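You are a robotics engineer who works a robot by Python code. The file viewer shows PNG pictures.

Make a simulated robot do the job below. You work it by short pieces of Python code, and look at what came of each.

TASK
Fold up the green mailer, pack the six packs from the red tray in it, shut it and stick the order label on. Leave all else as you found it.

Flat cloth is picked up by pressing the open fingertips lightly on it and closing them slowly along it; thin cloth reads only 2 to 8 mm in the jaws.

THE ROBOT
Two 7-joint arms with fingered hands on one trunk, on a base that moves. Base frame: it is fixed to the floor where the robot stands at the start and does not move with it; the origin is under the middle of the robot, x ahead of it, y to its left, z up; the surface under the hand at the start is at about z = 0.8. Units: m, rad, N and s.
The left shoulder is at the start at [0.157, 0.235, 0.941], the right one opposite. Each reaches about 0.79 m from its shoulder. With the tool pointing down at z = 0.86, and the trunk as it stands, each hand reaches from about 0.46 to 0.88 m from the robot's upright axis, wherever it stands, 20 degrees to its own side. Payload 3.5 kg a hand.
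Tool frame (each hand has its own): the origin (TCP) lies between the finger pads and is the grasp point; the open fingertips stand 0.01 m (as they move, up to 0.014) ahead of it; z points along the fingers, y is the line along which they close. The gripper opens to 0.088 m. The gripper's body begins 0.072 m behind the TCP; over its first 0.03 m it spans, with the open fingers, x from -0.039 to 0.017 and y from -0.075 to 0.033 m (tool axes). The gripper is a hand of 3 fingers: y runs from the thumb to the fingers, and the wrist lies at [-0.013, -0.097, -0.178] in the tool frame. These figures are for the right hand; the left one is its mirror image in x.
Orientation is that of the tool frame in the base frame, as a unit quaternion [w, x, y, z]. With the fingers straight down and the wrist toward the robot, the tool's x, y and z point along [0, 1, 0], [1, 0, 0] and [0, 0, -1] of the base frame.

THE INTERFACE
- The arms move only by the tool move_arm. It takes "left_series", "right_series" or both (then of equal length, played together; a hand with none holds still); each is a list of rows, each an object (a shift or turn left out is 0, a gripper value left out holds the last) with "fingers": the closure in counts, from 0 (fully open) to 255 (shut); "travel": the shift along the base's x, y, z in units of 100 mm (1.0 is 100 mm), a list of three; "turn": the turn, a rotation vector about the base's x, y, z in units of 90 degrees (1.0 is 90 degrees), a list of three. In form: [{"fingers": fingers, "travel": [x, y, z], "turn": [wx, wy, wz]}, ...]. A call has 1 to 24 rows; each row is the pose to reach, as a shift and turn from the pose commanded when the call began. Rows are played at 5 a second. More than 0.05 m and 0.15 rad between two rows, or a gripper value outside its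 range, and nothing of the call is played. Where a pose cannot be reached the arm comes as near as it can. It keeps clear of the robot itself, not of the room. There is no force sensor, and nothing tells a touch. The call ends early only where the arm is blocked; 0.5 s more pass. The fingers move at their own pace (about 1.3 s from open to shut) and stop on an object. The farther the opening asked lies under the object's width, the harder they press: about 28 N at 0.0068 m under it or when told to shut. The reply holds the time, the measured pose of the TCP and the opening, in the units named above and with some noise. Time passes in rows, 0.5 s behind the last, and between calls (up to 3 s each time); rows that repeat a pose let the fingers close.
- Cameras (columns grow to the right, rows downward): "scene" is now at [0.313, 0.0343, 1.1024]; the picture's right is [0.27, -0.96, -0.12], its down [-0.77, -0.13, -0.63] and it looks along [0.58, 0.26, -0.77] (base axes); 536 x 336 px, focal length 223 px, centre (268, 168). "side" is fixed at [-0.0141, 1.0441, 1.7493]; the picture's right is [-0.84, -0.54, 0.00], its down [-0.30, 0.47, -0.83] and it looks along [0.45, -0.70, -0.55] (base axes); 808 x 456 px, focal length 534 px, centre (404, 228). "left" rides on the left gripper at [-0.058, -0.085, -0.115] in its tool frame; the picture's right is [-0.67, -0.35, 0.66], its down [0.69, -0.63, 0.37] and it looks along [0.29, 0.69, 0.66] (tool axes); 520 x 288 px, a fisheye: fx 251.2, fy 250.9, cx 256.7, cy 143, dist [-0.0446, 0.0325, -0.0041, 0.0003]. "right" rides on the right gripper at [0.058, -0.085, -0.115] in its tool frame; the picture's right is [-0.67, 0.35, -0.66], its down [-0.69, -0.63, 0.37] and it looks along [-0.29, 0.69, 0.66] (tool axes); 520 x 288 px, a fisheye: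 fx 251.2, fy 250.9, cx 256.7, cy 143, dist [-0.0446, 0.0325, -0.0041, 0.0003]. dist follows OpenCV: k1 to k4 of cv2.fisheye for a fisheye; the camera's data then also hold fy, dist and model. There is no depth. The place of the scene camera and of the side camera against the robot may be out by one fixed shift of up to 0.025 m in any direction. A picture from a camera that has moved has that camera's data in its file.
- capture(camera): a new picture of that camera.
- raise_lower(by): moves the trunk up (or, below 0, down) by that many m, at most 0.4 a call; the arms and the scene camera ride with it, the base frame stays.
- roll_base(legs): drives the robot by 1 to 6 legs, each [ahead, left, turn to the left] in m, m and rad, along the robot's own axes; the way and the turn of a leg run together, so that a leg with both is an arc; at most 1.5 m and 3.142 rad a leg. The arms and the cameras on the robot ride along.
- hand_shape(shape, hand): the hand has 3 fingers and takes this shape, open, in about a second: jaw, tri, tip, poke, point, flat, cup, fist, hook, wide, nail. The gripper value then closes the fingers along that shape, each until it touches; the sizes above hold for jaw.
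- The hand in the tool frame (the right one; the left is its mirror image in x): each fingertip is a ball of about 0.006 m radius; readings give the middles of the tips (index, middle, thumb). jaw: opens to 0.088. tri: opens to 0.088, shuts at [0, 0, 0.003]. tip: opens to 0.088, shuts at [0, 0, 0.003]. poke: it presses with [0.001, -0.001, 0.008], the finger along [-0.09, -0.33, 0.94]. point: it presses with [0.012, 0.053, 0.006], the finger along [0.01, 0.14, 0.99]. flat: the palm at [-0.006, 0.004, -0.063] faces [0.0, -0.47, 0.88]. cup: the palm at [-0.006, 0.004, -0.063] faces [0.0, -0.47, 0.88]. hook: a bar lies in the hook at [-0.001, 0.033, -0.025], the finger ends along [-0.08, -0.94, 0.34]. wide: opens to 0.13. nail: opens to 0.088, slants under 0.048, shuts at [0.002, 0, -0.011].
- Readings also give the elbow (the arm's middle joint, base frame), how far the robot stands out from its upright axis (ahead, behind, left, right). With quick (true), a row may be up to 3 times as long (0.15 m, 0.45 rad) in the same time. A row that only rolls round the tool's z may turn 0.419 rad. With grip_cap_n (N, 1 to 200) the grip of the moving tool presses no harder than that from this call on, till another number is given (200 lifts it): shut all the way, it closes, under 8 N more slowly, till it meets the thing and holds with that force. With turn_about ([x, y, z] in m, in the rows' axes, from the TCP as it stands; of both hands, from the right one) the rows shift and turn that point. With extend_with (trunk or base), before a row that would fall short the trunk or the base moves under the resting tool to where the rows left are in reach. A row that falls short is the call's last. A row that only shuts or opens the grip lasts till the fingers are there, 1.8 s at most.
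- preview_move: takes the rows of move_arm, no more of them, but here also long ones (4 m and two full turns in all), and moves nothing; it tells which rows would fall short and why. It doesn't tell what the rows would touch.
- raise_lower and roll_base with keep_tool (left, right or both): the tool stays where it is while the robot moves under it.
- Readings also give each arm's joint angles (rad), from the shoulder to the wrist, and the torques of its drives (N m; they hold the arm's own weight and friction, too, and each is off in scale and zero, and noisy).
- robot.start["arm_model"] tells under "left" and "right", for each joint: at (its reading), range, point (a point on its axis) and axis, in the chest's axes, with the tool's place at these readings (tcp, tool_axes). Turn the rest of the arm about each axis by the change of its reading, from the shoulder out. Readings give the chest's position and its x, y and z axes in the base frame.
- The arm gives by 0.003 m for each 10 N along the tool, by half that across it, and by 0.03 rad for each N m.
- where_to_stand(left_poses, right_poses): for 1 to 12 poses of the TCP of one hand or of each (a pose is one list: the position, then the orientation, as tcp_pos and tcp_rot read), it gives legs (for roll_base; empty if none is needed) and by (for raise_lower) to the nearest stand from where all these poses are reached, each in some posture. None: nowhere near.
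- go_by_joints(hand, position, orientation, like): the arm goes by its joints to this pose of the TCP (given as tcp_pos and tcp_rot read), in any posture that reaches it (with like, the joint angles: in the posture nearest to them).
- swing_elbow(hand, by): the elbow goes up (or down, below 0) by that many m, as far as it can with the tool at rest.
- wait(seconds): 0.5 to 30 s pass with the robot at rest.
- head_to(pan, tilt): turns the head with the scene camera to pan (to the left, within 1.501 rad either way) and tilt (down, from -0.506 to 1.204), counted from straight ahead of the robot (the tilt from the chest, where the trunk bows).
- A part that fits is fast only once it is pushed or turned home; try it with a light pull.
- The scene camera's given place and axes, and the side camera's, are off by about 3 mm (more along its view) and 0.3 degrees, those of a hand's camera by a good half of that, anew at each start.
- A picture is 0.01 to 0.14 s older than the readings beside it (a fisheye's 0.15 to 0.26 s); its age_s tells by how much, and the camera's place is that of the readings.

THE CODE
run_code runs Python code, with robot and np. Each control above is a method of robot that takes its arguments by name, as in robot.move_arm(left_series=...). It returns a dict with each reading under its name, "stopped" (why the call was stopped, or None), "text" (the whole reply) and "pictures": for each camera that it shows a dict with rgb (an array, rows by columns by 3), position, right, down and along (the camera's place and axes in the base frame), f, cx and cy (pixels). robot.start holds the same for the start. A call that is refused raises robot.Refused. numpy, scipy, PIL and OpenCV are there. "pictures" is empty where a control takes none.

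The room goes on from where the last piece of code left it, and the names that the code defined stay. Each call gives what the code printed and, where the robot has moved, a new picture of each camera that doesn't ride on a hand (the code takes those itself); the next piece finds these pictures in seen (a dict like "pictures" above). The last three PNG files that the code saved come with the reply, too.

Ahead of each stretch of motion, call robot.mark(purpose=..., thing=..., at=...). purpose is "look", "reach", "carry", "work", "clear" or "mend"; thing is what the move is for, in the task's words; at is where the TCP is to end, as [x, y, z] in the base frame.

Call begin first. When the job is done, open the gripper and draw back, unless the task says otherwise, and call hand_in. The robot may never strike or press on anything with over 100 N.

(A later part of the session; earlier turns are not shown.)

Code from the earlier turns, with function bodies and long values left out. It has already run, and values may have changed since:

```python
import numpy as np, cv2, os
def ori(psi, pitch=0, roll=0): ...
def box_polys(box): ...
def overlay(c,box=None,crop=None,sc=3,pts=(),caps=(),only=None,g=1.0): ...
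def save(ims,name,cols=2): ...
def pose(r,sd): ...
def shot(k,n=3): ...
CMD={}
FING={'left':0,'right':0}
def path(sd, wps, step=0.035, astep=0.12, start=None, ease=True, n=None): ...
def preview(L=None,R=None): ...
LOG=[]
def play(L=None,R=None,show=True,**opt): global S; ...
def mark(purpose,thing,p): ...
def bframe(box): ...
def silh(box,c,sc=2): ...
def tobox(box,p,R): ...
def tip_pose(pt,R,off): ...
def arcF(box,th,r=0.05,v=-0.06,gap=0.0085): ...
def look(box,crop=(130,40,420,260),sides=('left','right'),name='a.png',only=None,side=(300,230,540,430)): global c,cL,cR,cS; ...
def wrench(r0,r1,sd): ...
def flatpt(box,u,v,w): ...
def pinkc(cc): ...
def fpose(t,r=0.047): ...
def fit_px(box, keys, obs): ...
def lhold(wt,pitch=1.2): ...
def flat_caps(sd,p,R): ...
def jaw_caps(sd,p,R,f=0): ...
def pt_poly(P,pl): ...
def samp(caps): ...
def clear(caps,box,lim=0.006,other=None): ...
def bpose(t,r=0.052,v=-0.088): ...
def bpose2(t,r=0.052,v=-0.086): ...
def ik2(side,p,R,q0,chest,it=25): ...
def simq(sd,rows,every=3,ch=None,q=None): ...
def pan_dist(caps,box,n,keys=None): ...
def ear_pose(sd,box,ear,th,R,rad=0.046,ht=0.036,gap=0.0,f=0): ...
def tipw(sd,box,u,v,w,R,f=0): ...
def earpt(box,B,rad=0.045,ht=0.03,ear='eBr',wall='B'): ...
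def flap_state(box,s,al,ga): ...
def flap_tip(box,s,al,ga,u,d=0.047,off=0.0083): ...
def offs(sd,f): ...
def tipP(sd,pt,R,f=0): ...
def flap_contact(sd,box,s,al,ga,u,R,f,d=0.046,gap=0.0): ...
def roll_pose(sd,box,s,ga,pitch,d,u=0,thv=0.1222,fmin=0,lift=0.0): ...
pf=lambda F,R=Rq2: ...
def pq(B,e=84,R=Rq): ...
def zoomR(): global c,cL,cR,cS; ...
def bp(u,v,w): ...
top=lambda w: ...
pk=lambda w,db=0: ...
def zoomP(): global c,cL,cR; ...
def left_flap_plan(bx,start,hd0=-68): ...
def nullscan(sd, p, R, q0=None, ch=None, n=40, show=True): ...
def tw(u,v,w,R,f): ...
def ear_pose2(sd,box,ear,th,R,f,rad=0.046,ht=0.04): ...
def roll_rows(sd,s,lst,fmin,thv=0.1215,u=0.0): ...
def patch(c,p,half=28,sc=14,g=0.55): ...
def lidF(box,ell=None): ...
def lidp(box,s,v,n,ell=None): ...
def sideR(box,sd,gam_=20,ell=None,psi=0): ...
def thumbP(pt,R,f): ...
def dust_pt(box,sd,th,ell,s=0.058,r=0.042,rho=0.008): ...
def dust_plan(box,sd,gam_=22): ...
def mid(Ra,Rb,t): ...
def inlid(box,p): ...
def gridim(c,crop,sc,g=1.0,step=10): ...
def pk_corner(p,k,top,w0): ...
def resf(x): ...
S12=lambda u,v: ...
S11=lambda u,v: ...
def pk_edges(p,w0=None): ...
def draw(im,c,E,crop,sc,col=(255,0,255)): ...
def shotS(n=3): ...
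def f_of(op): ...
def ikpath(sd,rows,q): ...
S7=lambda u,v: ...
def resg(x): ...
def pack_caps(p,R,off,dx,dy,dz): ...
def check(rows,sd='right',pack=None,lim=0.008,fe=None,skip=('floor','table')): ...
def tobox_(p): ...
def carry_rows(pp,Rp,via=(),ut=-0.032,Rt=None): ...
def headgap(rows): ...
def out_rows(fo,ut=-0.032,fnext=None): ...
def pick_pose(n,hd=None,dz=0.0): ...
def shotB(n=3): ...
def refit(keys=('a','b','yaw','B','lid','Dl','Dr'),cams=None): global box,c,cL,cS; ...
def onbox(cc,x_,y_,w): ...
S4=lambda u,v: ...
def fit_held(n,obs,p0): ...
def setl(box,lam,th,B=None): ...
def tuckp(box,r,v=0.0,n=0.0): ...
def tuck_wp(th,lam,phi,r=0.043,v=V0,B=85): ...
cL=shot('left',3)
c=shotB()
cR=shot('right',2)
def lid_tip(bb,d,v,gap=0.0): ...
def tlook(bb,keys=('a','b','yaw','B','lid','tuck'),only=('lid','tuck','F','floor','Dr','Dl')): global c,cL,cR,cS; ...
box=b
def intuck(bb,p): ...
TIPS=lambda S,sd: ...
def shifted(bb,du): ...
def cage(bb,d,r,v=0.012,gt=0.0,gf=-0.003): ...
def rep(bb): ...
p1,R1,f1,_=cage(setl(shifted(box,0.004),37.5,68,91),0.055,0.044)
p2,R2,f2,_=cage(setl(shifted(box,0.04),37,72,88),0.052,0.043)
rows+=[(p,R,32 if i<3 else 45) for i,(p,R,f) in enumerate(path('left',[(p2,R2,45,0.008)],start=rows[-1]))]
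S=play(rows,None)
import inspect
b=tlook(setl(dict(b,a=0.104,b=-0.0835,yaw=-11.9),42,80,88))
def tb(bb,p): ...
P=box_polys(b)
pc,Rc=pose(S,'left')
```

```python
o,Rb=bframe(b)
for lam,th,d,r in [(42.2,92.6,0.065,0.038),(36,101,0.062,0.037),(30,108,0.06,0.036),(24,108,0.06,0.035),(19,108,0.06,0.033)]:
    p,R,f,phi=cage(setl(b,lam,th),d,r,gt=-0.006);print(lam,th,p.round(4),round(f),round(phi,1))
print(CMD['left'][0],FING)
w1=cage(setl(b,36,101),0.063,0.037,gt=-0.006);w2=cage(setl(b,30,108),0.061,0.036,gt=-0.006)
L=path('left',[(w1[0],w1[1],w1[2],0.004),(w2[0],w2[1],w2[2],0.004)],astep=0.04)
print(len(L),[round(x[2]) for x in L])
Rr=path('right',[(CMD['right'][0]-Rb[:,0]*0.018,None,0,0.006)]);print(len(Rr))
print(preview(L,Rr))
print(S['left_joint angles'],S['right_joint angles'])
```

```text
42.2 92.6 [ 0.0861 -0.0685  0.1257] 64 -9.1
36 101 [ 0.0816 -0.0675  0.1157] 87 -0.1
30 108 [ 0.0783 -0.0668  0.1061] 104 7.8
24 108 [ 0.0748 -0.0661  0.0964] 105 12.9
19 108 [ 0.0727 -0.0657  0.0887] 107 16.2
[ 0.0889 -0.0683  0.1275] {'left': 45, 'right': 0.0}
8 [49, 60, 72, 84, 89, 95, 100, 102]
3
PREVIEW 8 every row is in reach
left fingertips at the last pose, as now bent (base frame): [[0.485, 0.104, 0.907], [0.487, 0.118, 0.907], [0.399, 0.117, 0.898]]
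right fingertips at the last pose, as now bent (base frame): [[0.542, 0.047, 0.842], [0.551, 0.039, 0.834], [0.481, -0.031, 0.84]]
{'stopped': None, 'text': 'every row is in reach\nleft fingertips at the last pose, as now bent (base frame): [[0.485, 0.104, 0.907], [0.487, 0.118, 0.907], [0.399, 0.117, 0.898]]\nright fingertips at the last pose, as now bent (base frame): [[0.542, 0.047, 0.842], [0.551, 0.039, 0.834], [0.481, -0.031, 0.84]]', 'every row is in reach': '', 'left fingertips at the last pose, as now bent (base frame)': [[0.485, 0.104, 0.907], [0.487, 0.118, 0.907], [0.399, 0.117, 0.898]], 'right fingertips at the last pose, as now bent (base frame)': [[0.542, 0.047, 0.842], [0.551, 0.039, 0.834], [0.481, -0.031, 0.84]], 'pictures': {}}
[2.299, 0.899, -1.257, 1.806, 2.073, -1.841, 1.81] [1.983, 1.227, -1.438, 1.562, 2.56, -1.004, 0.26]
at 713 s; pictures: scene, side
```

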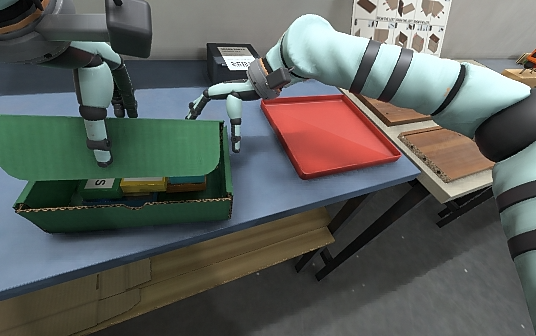

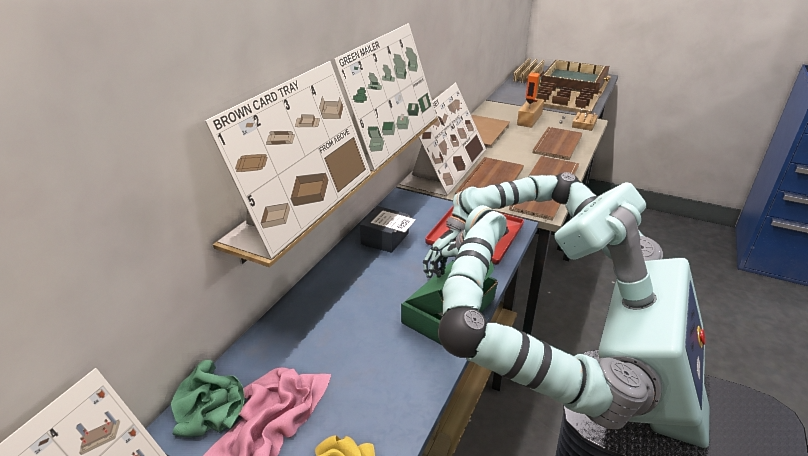

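```python
L=path('left',[(w1[0]+[0.001,0,0],w1[1],77,0.005),(w2[0]+[0.001,0,0],w2[1],95,0.005)],astep=0.045)
print(len(L))
fs=[45,45,57,69,82,95,95,95,95][:len(L)]
L=[(p,R,f) for (p,R,_),f in zip(L,fs)]
Rr=path('right',[(CMD['right'][0]-Rb[:,0]*0.018,None,0,0.009)])
mark('work','green mailer lid and tuck',L[-1][0])
play(L,Rr)
b=tlook(setl(b,30,105,90));print({k:round(v,4) for k,v in b.items()});rep(b)
print('tip',tb(b,tuckp(b,0.0575,0,0)).round(4))
```

```text
7
t 714.5 stopped None
left p [ 0.0789 -0.0665  0.1054] err [-0.8  0.4 -0.5] rot [0.  0.3 0.3] w 0.0676 jaw elb [-0.05   0.259  0.26 ]
   tips [[0.1156, -0.0787, 0.1057], [0.1179, -0.0654, 0.1074], [0.0416, -0.059, 0.0976]] loc [[-0.0046, 0.0382, 0.0044], [0.0089, 0.038, 0.0026], [-0.0001, -0.0387, 0.0031]]
   q [2.248, 0.958, -1.278, 2.075, 1.759, -1.784, 2.018] tq [11.57, 2.66, 4.05, -1.51, -0.23, -0.07, 0.08]
right p [ 0.1382 -0.1802  0.0412] err [ 2.4 -0.6 -0.1] rot [-0.1  0.1 -0. ] w 0.0877 jaw elb [-0.087 -0.506  0.211]
   tips [[0.1704, -0.1432, 0.0421], [0.178, -0.1517, 0.0331], [0.1012, -0.214, 0.0409]] loc [[0.0054, 0.0487, 0.002], [-0.009, 0.0486, 0.0041], [-0.0002, -0.0501, 0.0003]]
   q [1.988, 1.264, -1.443, 1.649, 2.522, -0.963, 0.3] tq [12.32, 3.55, 5.49, -1.09, 0.24, 0.23, 0.03]
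EXTRA ["left joints allow a turn about the tool's z of: [2.269, -1.396]", "right joints allow a turn about the tool's z of: [2.094, -1.047]"]
{'a': 0.1052, 'b': -0.0833, 'yaw': -11.7403, 'B': 91.213, 'lid': 59.1994, 'tuck': 105.7959} 511 med 0.55
lam 29.6
{'a': 0.1052, 'b': -0.0833, 'yaw': -11.7403, 'w': 0.0014, 'F': 88, 'B': 91.213, 'lid': 59.1994, 'tuck': 105.7959, 'eBl': 90, 'eBr': 92, 'eFr': 90, 'Sr': 90, 'Tr': 90, 'Ir': 90, 'eFl': 90, 'Sl': 90, 'Tl': 90, 'Il': 90, 'Dl': 100.1255, 'Dr': 101.3361}
fingers s,v,n [[0.0706, 0.0066, -0.0051], [0.0719, 0.0201, -0.0064]] thumb r,v,n [ 0.0388  0.0108 -0.0086]
right tips [[0.0759, -0.0454, 0.0407], [0.0851, -0.0522, 0.0317], [0.0226, -0.1288, 0.0396]]
tip [-0.0634  0.      0.076 ]
at 715 s; pictures: scene, side, a.png
```

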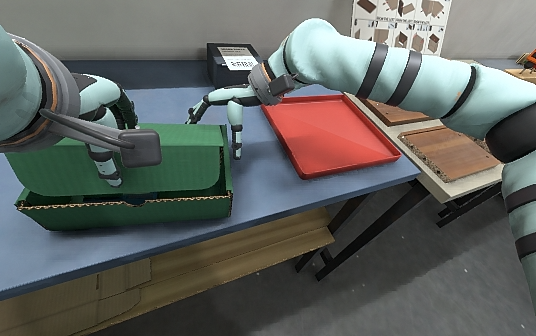

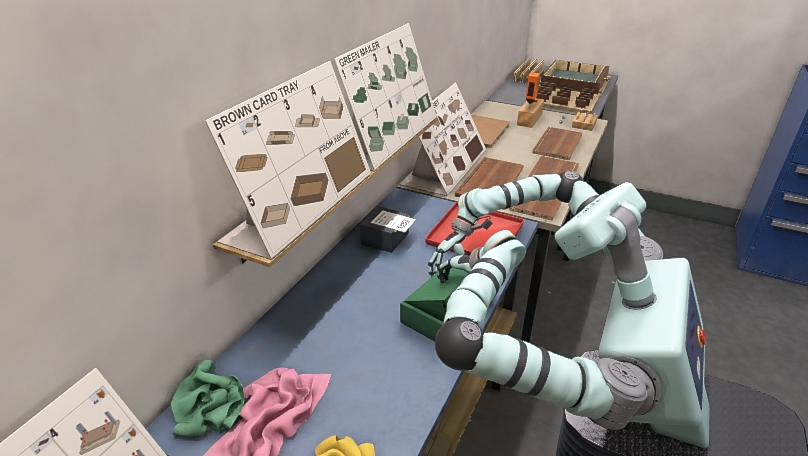

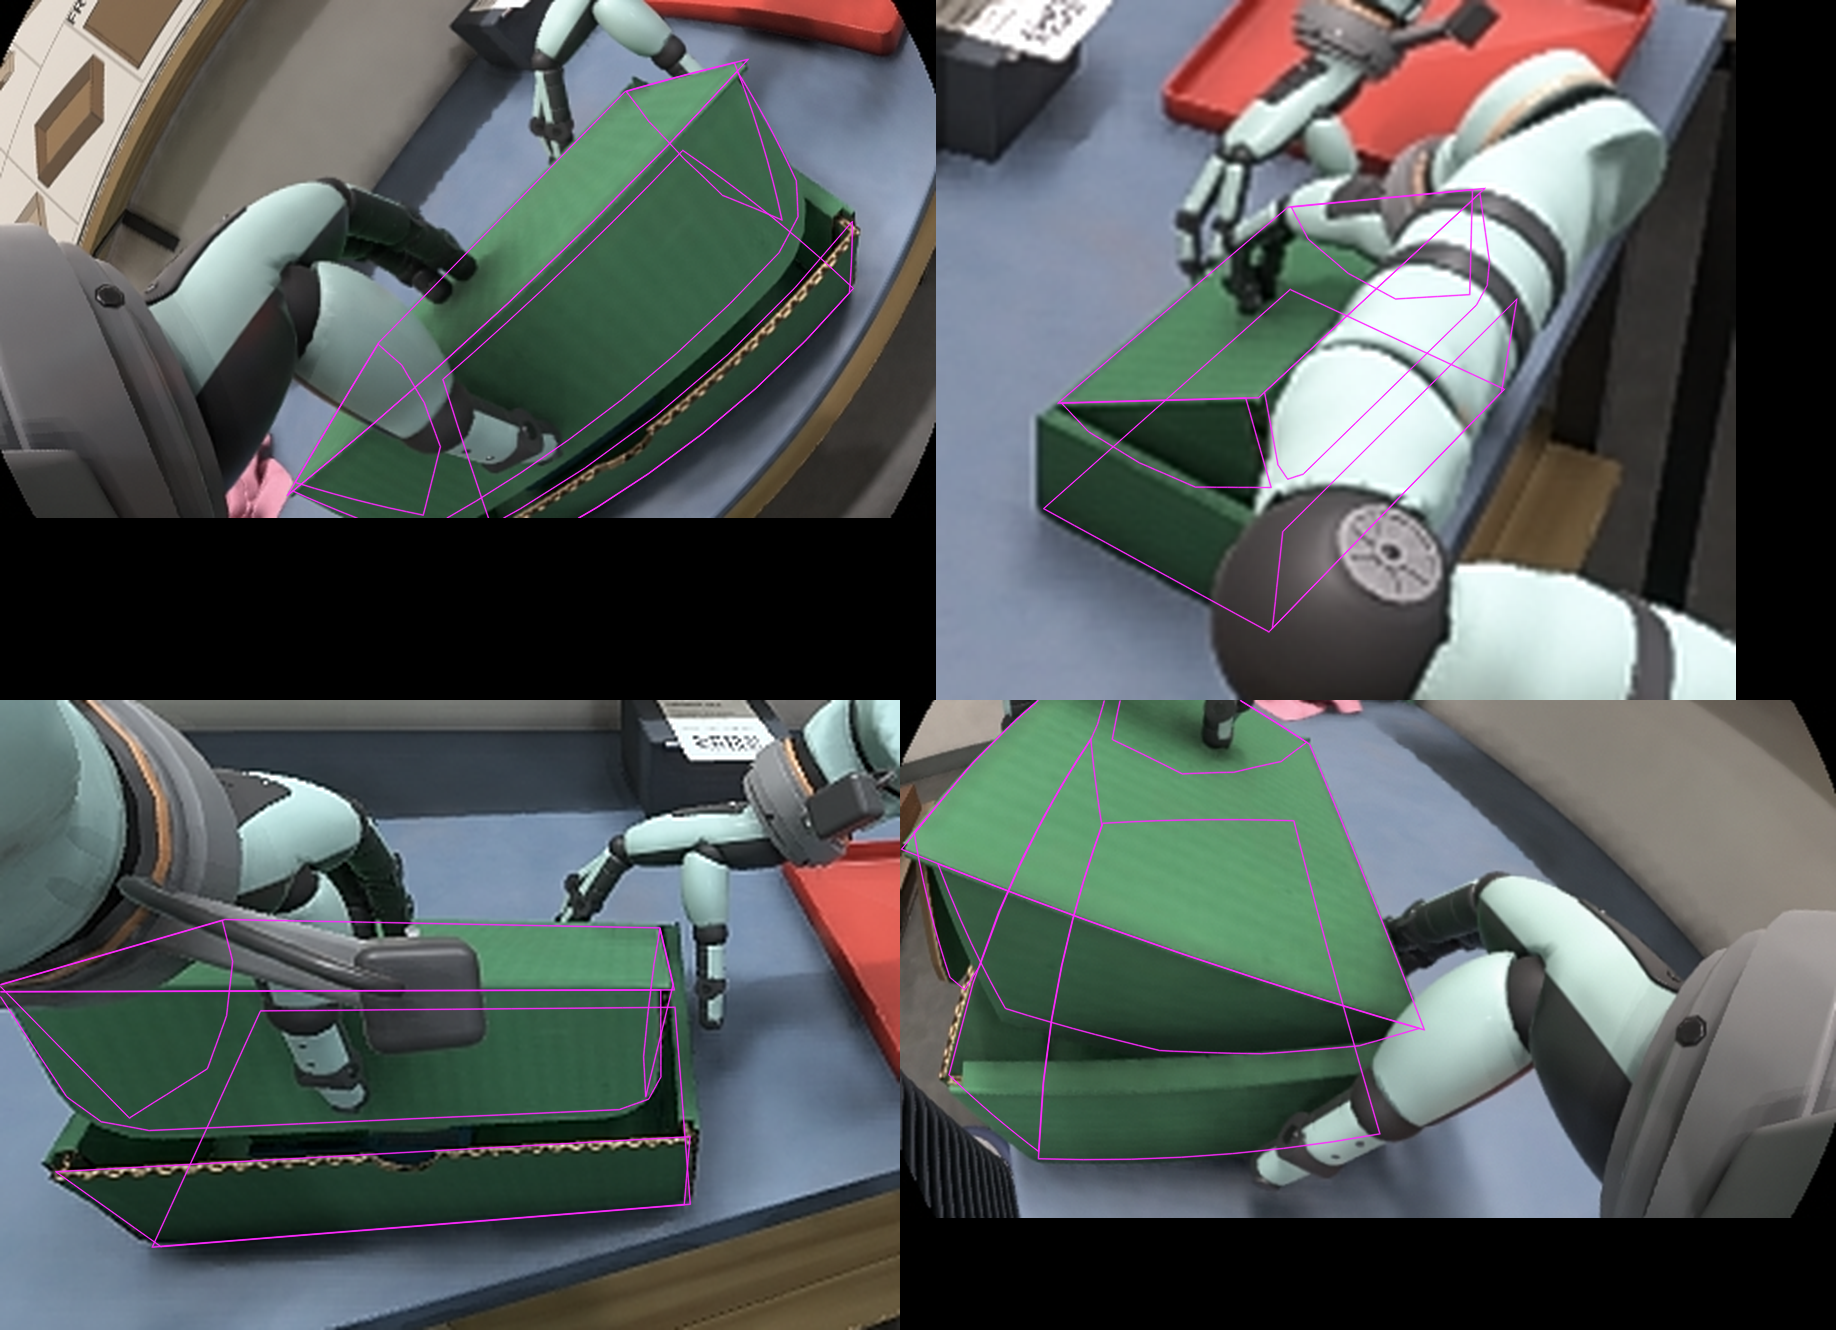

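```python
cL=shot('left',3);cR=shot('right',3)
ims=[]
for th in (96,101):
    bb=dict(b,tuck=th)
    ims.append(overlay(cL,bb,(300,20,500,290),3.5,only=('tuck','F')))
    print(th,tb(bb,tuckp(bb,0.0575,0,0)).round(4))
ims.append(overlay(cR,dict(b,tuck=101),(0,60,120,260),5,only=('tuck','F')))
ims.append(overlay(cR,dict(b,tuck=101),(0,60,120,260),5,only=()))
save(ims,'a.png',2)
```

```text
96 [-0.0727 -0.      0.0792]
101 [-0.068   0.      0.0774]
at 715 s; pictures: a.png
```

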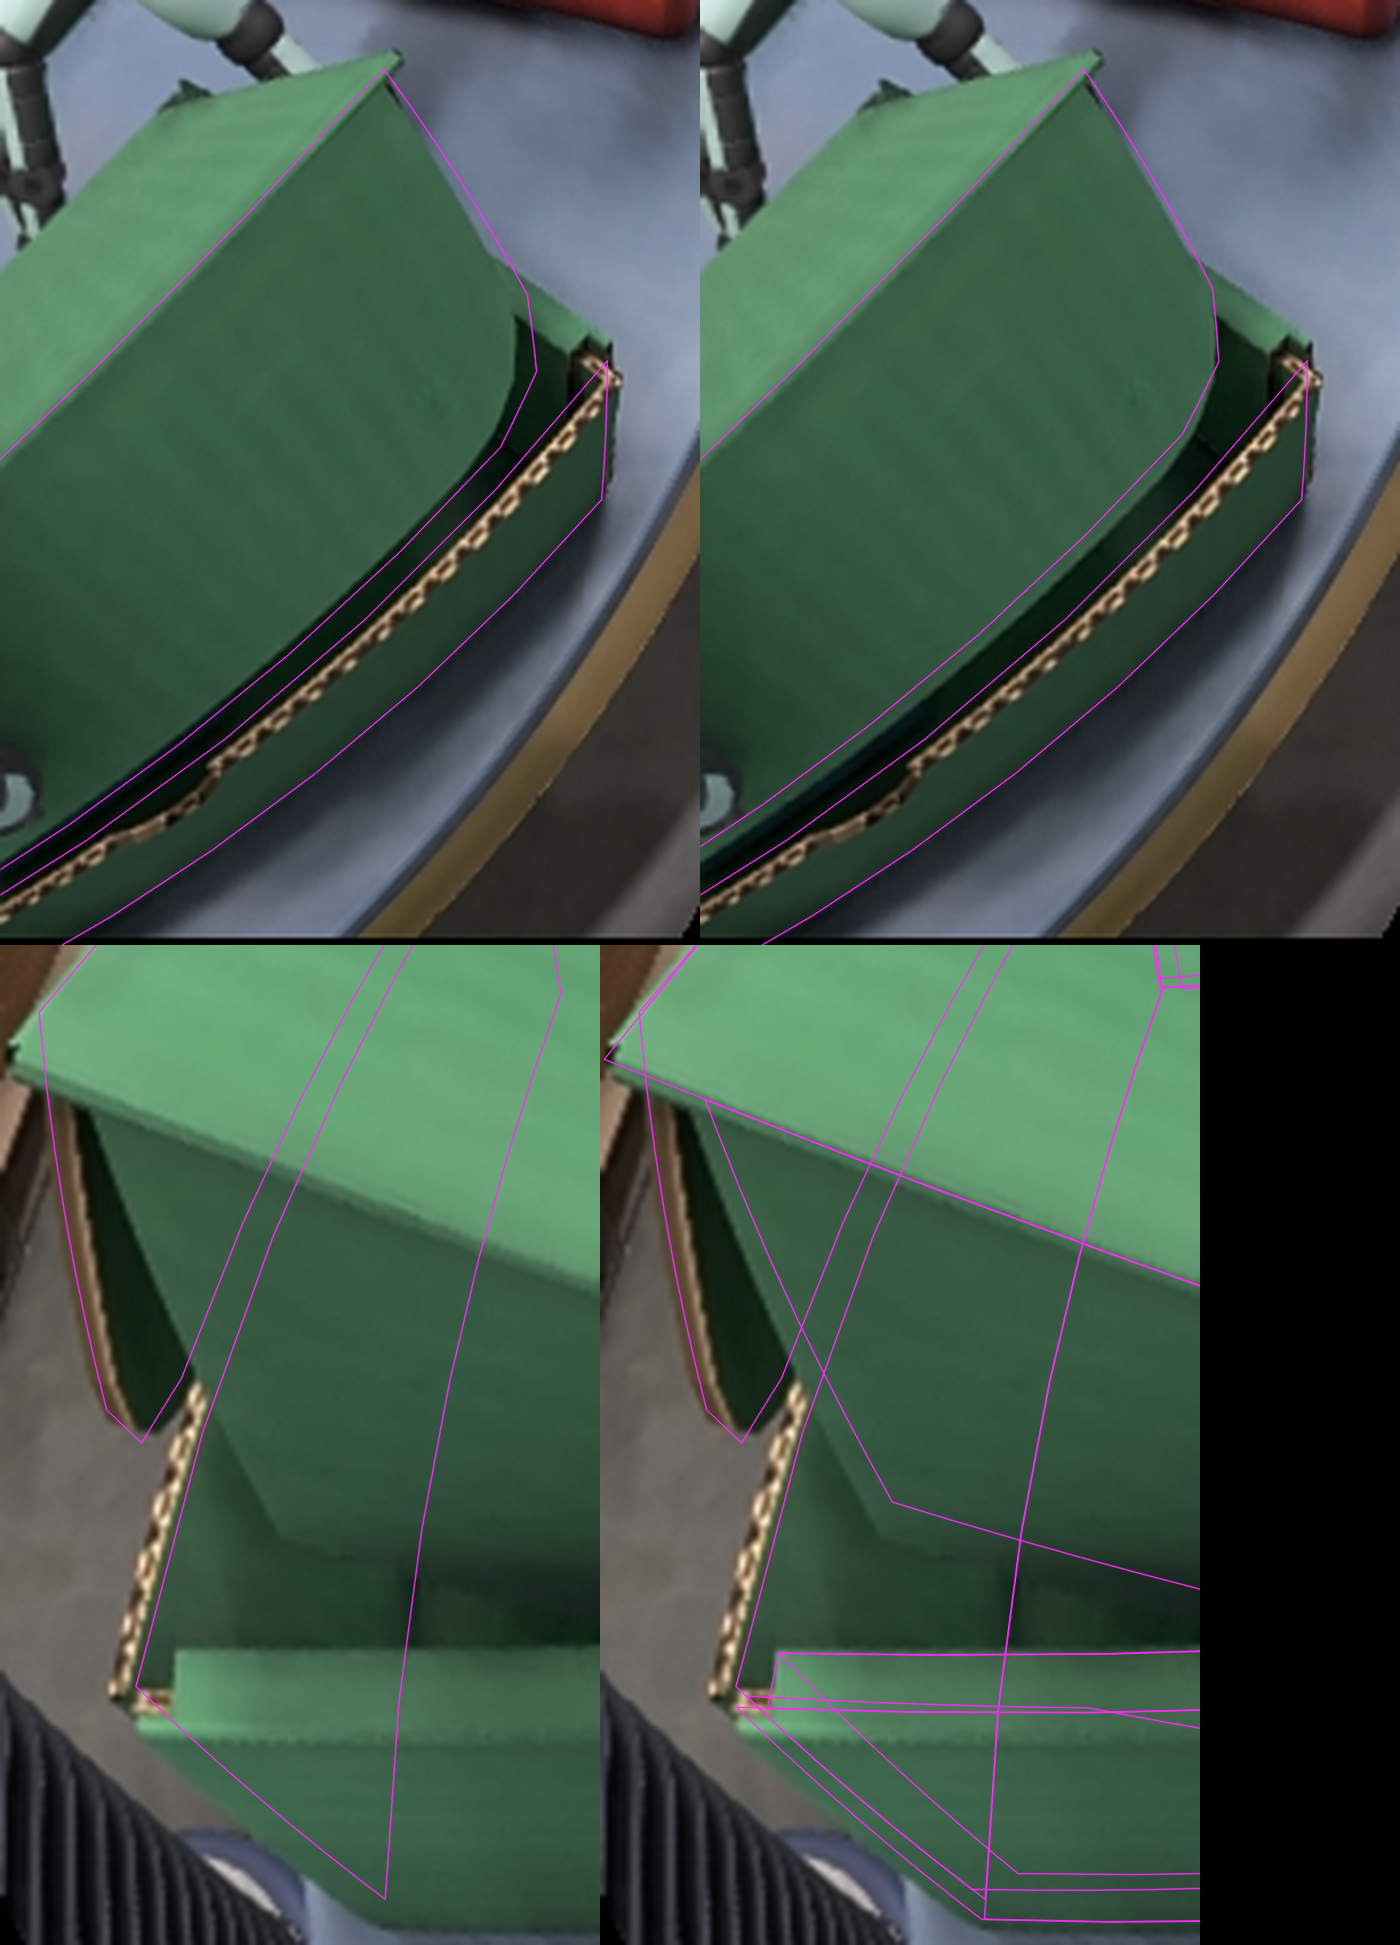

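```python
b=dict(b,tuck=101);o,Rb=bframe(b)
k0=cage(b,0.064,0.0385);base=CMD['left'][0]-k0[0];print(base,k0[2],k0[3])
def rel(lam,th,d,r):
    k=cage(setl(b,lam,th),d,r);return k[0]+base,ori(b['yaw'],7.8+k[3]-k0[3]),95+k[2]-k0[2]
ks=[rel(29,105,0.064,0.0385),rel(27.5,108,0.064,0.038),rel(25,108.5,0.064,0.0375),rel(22.5,108,0.064,0.037),rel(20.5,107,0.064,0.0365)]
for k in ks: print(k[0].round(4),round(k[2]))
L=[(k[0],k[1],f) for k,f in zip(ks,[110,110,110,110,110])]
mark('work','green mailer lid and tuck',L[-1][0])
play(L,None)
b=tlook(setl(b,21,105,91));print({k:round(v,4) for k,v in b.items()});rep(b)
print('tip',tb(b,tuckp(b,0.0575,0,0)).round(4))
```

```text
[ 0.0025 -0.0007  0.0009] 63.72824425381241 4.600496351486738
[ 0.0805 -0.0671  0.1042] 102
[ 0.0805 -0.0671  0.1015] 107
[ 0.0793 -0.0669  0.0973] 109
[ 0.078  -0.0666  0.0933] 108
[ 0.0769 -0.0664  0.0901] 107
t 716.2 stopped None
left p [ 0.0771 -0.0657  0.0907] err [0.1 0.7 0.6] rot [-0.1  0.1 -0. ] w 0.0602 jaw elb [-0.045  0.267  0.245]
   tips [[0.1104, -0.078, 0.0979], [0.115, -0.0642, 0.098], [0.044, -0.0589, 0.0784]] loc [[-0.0053, 0.0357, 0.0034], [0.0092, 0.0374, 0.0038], [-0.0001, -0.0359, 0.0019]]
   q [2.203, 0.969, -1.314, 2.227, 1.524, -1.812, 2.178] tq [10.51, 1.85, 3.65, -1.1, -0.05, 0.03, 0.11]
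EXTRA ["left joints allow a turn about the tool's z of: [2.618, -0.873]"]
{'a': 0.1066, 'b': -0.0843, 'yaw': -11.6417, 'B': 91.6703, 'lid': 65.3572, 'tuck': 111.804} 486 med 0.43
lam 23.0
{'a': 0.1066, 'b': -0.0843, 'yaw': -11.6417, 'w': 0.0014, 'F': 88, 'B': 91.6703, 'lid': 65.3572, 'tuck': 111.804, 'eBl': 90, 'eBr': 92, 'eFr': 90, 'Sr': 90, 'Tr': 90, 'Ir': 90, 'eFl': 90, 'Sl': 90, 'Tl': 90, 'Il': 90, 'Dl': 100.1255, 'Dr': 101.3361}
fingers s,v,n [[0.0724, 0.0069, -0.0036], [0.0707, 0.0214, -0.0044]] thumb r,v,n [ 0.041   0.0122 -0.0085]
right tips [[0.0746, -0.045, 0.0408], [0.0838, -0.0518, 0.0318], [0.0208, -0.128, 0.0397]]
tip [-0.0583  0.      0.0604]
at 716 s; pictures: scene, side, a.png
```

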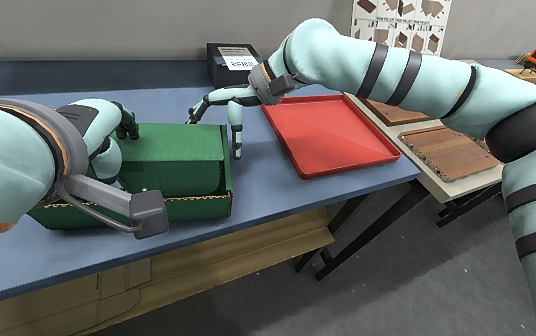

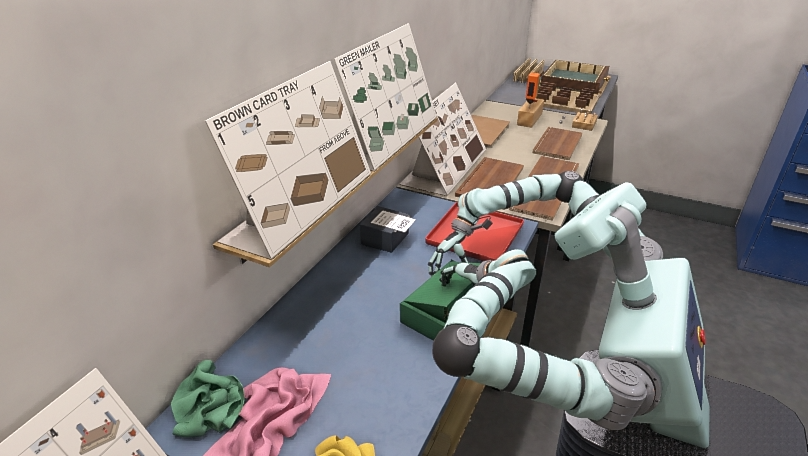

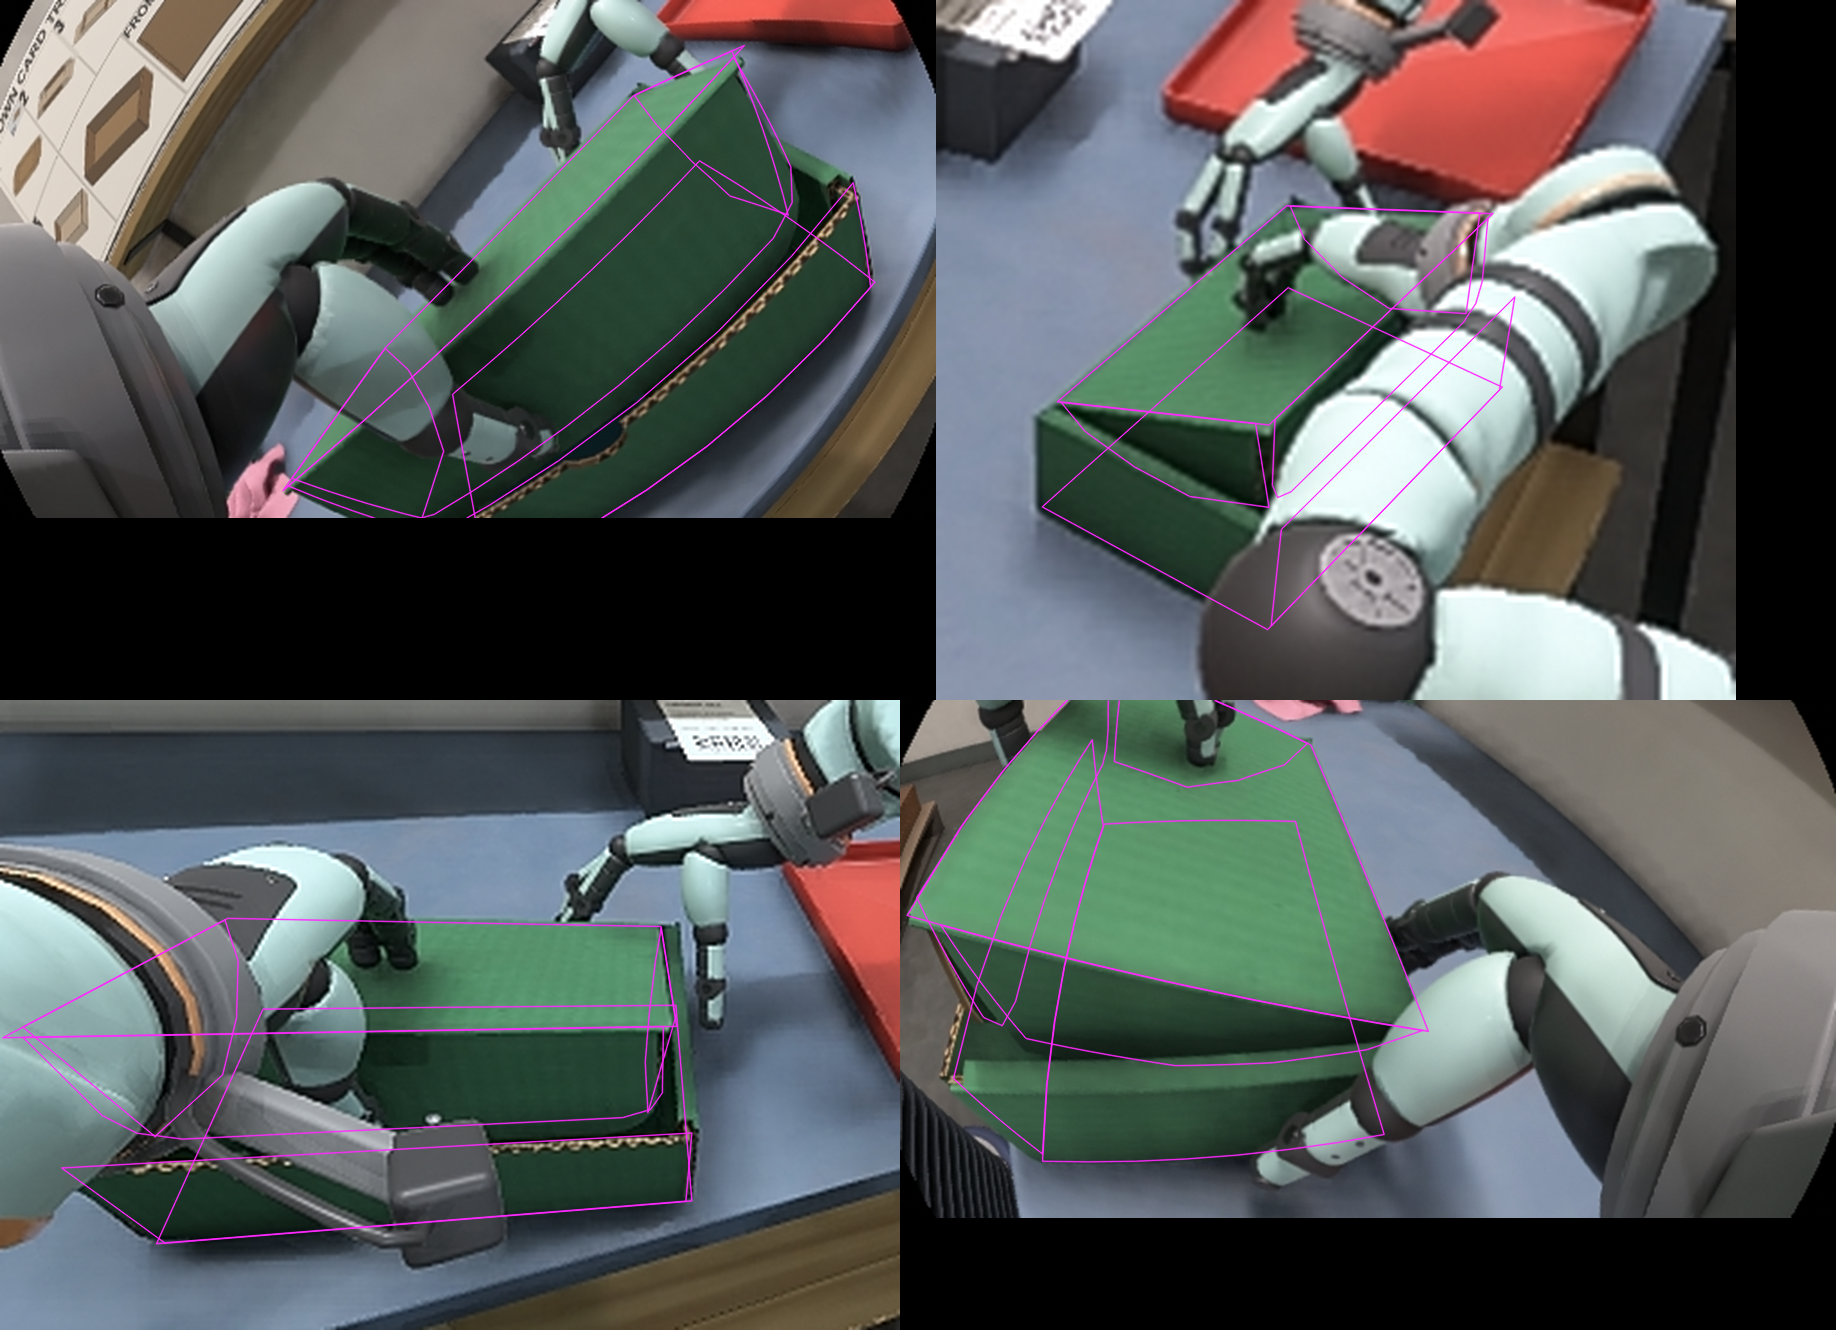

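```python
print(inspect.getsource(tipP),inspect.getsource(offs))
b=dict(b,a=0.1058,tuck=105)
pc,Rc=pose(S,'left');tipnow=np.mean([pc+Rc@np.array(t) for t in S['left_fingertips'][:2]],0);print(inlid(b,tipnow))
print('pitch now',np.degrees(np.arcsin(CMD['left'][1][2,1])))
def fin(lam,pitch,f,s=0.0725,n=-0.0035):
    R=ori(b['yaw'],pitch);pt=lidp(setl(b,lam,95),s,0.014,n);return tipP('left',pt,R,min(f,80)),R,f
print(fin(23,15.5,110)[0],CMD['left'][0])
seq=[(20,17,110),(17.5,13,85),(15,8.5,68),(12,4,52),(8.5,0,40),(5,-3.5,40),(2,-6,40),(-0.5,-8,40)]
L=[fin(*s) for s in seq]
for (p,R,f) in L: print(p.round(4),f,'thumb',tb(b,p+R@np.array([0,-0.05+0.043*min(f,80)/255,0.002])).round(4))
print(preview(L,None)['every row is in reach'] if 0 else '')
x=preview(L,None)
```

```text
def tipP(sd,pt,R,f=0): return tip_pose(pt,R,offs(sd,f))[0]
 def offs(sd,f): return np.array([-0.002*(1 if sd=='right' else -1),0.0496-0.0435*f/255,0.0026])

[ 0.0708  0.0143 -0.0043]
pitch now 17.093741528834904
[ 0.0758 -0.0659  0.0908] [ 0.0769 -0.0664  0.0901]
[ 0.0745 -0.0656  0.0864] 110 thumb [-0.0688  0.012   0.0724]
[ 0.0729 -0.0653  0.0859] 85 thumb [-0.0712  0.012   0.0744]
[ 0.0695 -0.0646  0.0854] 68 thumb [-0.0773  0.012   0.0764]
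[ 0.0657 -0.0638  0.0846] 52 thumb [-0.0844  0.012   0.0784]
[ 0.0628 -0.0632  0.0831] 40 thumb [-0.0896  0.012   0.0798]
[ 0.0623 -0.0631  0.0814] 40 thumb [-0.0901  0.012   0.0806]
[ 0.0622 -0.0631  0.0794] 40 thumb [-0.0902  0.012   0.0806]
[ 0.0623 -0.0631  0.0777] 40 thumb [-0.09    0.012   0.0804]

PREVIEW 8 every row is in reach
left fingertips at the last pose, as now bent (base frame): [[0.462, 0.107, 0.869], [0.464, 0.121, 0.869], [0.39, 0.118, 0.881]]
at 716 s; pictures: scene, side
```

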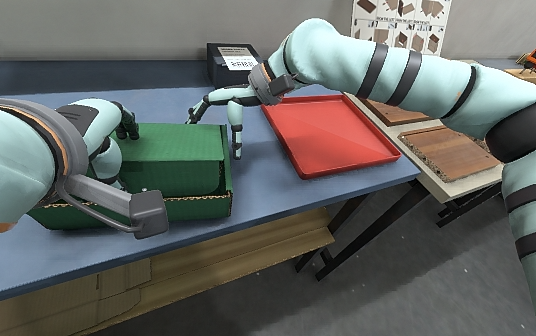

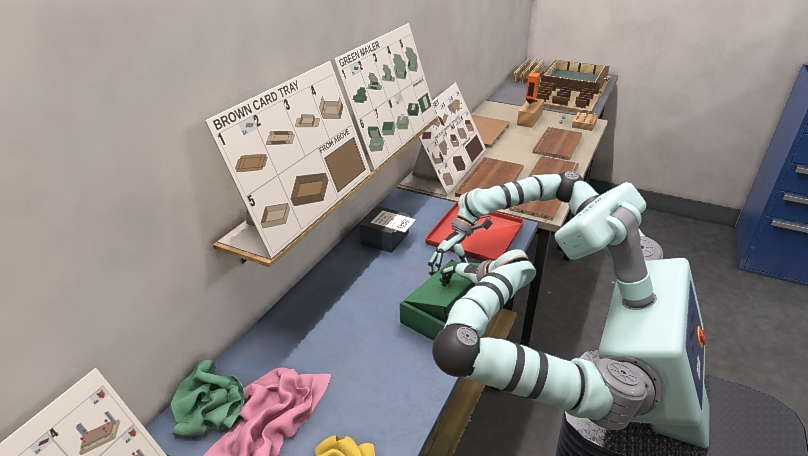

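```python
mark('work','green mailer lid',L[-1][0])
play(L,None)
b=tlook(setl(b,2,92,91),keys=('a','b','yaw','B','lid'),only=('lid','F','floor'));print({k:round(v,4) for k,v in b.items()});rep(b)
```

```text
t 718.3 stopped None
left p [ 0.0619 -0.0631  0.0813] err [-0.4 -0.   3.6] rot [-0.1 -0.9  0.1] w 0.0748 jaw elb [-0.042  0.249  0.257]
   tips [[0.1016, -0.0765, 0.0734], [0.1072, -0.0629, 0.0729], [0.0187, -0.0542, 0.0854]] loc [[-0.0051, 0.0423, 0.0027], [0.0093, 0.0451, 0.0029], [0.0001, -0.0442, 0.0013]]
   q [2.241, 0.93, -1.302, 1.974, 1.986, -1.782, 1.922] tq [9.49, 1.13, 2.57, -0.48, 0.54, 0.41, 0.08]
EXTRA ["left joints allow a turn about the tool's z of: [1.92, -1.396]"]
{'a': 0.106, 'b': -0.084, 'yaw': -11.9172, 'B': 91.5079, 'lid': 85.6238} 599 med 0.52
lam 2.9
{'a': 0.106, 'b': -0.084, 'yaw': -11.9172, 'w': 0.0014, 'F': 88, 'B': 91.5079, 'lid': 85.6238, 'tuck': 92, 'eBl': 90, 'eBr': 92, 'eFr': 90, 'Sr': 90, 'Tr': 90, 'Ir': 90, 'eFl': 90, 'Sl': 90, 'Tl': 90, 'Il': 90, 'Dl': 100.1255, 'Dr': 101.3361}
fingers s,v,n [[0.0739, 0.0064, -0.0034], [0.0712, 0.0209, -0.003]] thumb r,v,n [-0.0119  0.0111 -0.0242]
right tips [[0.0749, -0.0445, 0.0408], [0.0841, -0.0513, 0.0318], [0.0218, -0.128, 0.0396]]
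at 718 s; pictures: scene, side, a.png
```

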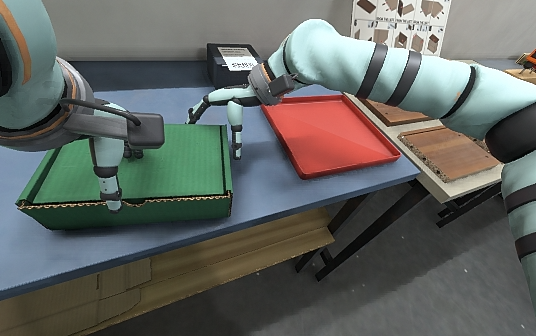

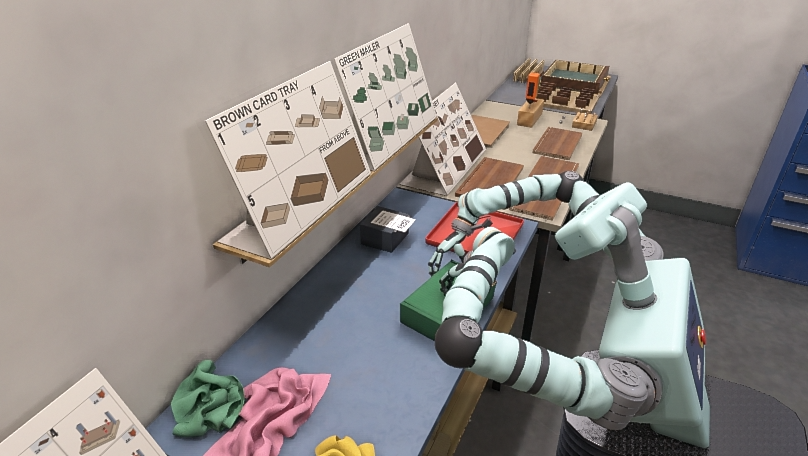

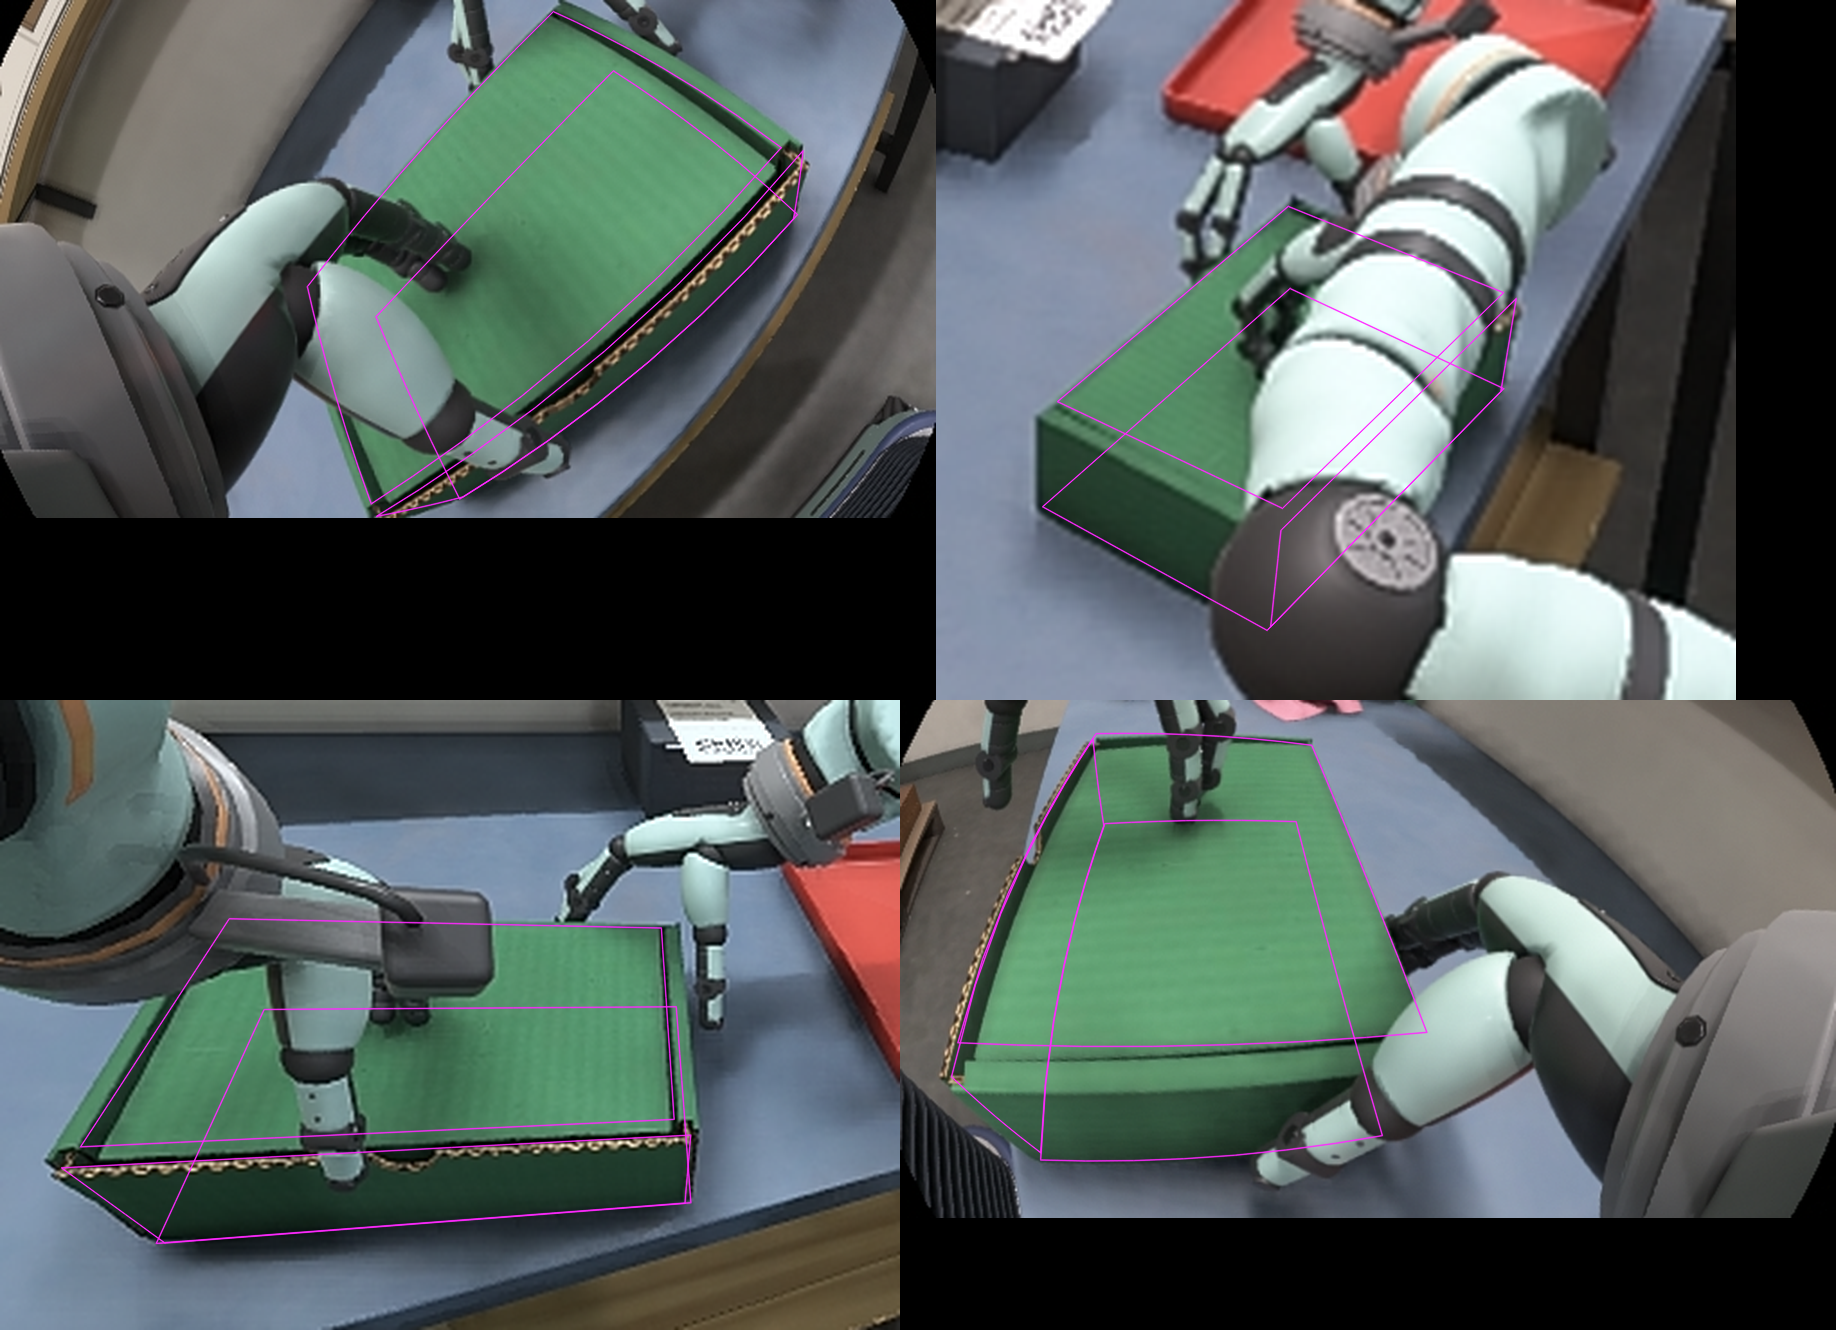

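```python
cL=shot('left',3);cR=shot('right',3)
bb=setl(b,0,92,91)
ims=[overlay(cL,bb,(290,0,470,150),5,only=('lid',)),overlay(cR,bb,(0,130,180,280),5,only=('lid',)),overlay(cR,setl(b,-1.5,92,91),(0,0,180,150),5,only=('lid',)),overlay(c,bb,(0,110,240,240),3.8,only=('lid',))]
save(ims,'a.png',2)
print(wrench(LOG[-2],S,'left'))
```

```text
[1.3 0.2 3. ]
at 718 s; pictures: a.png
```

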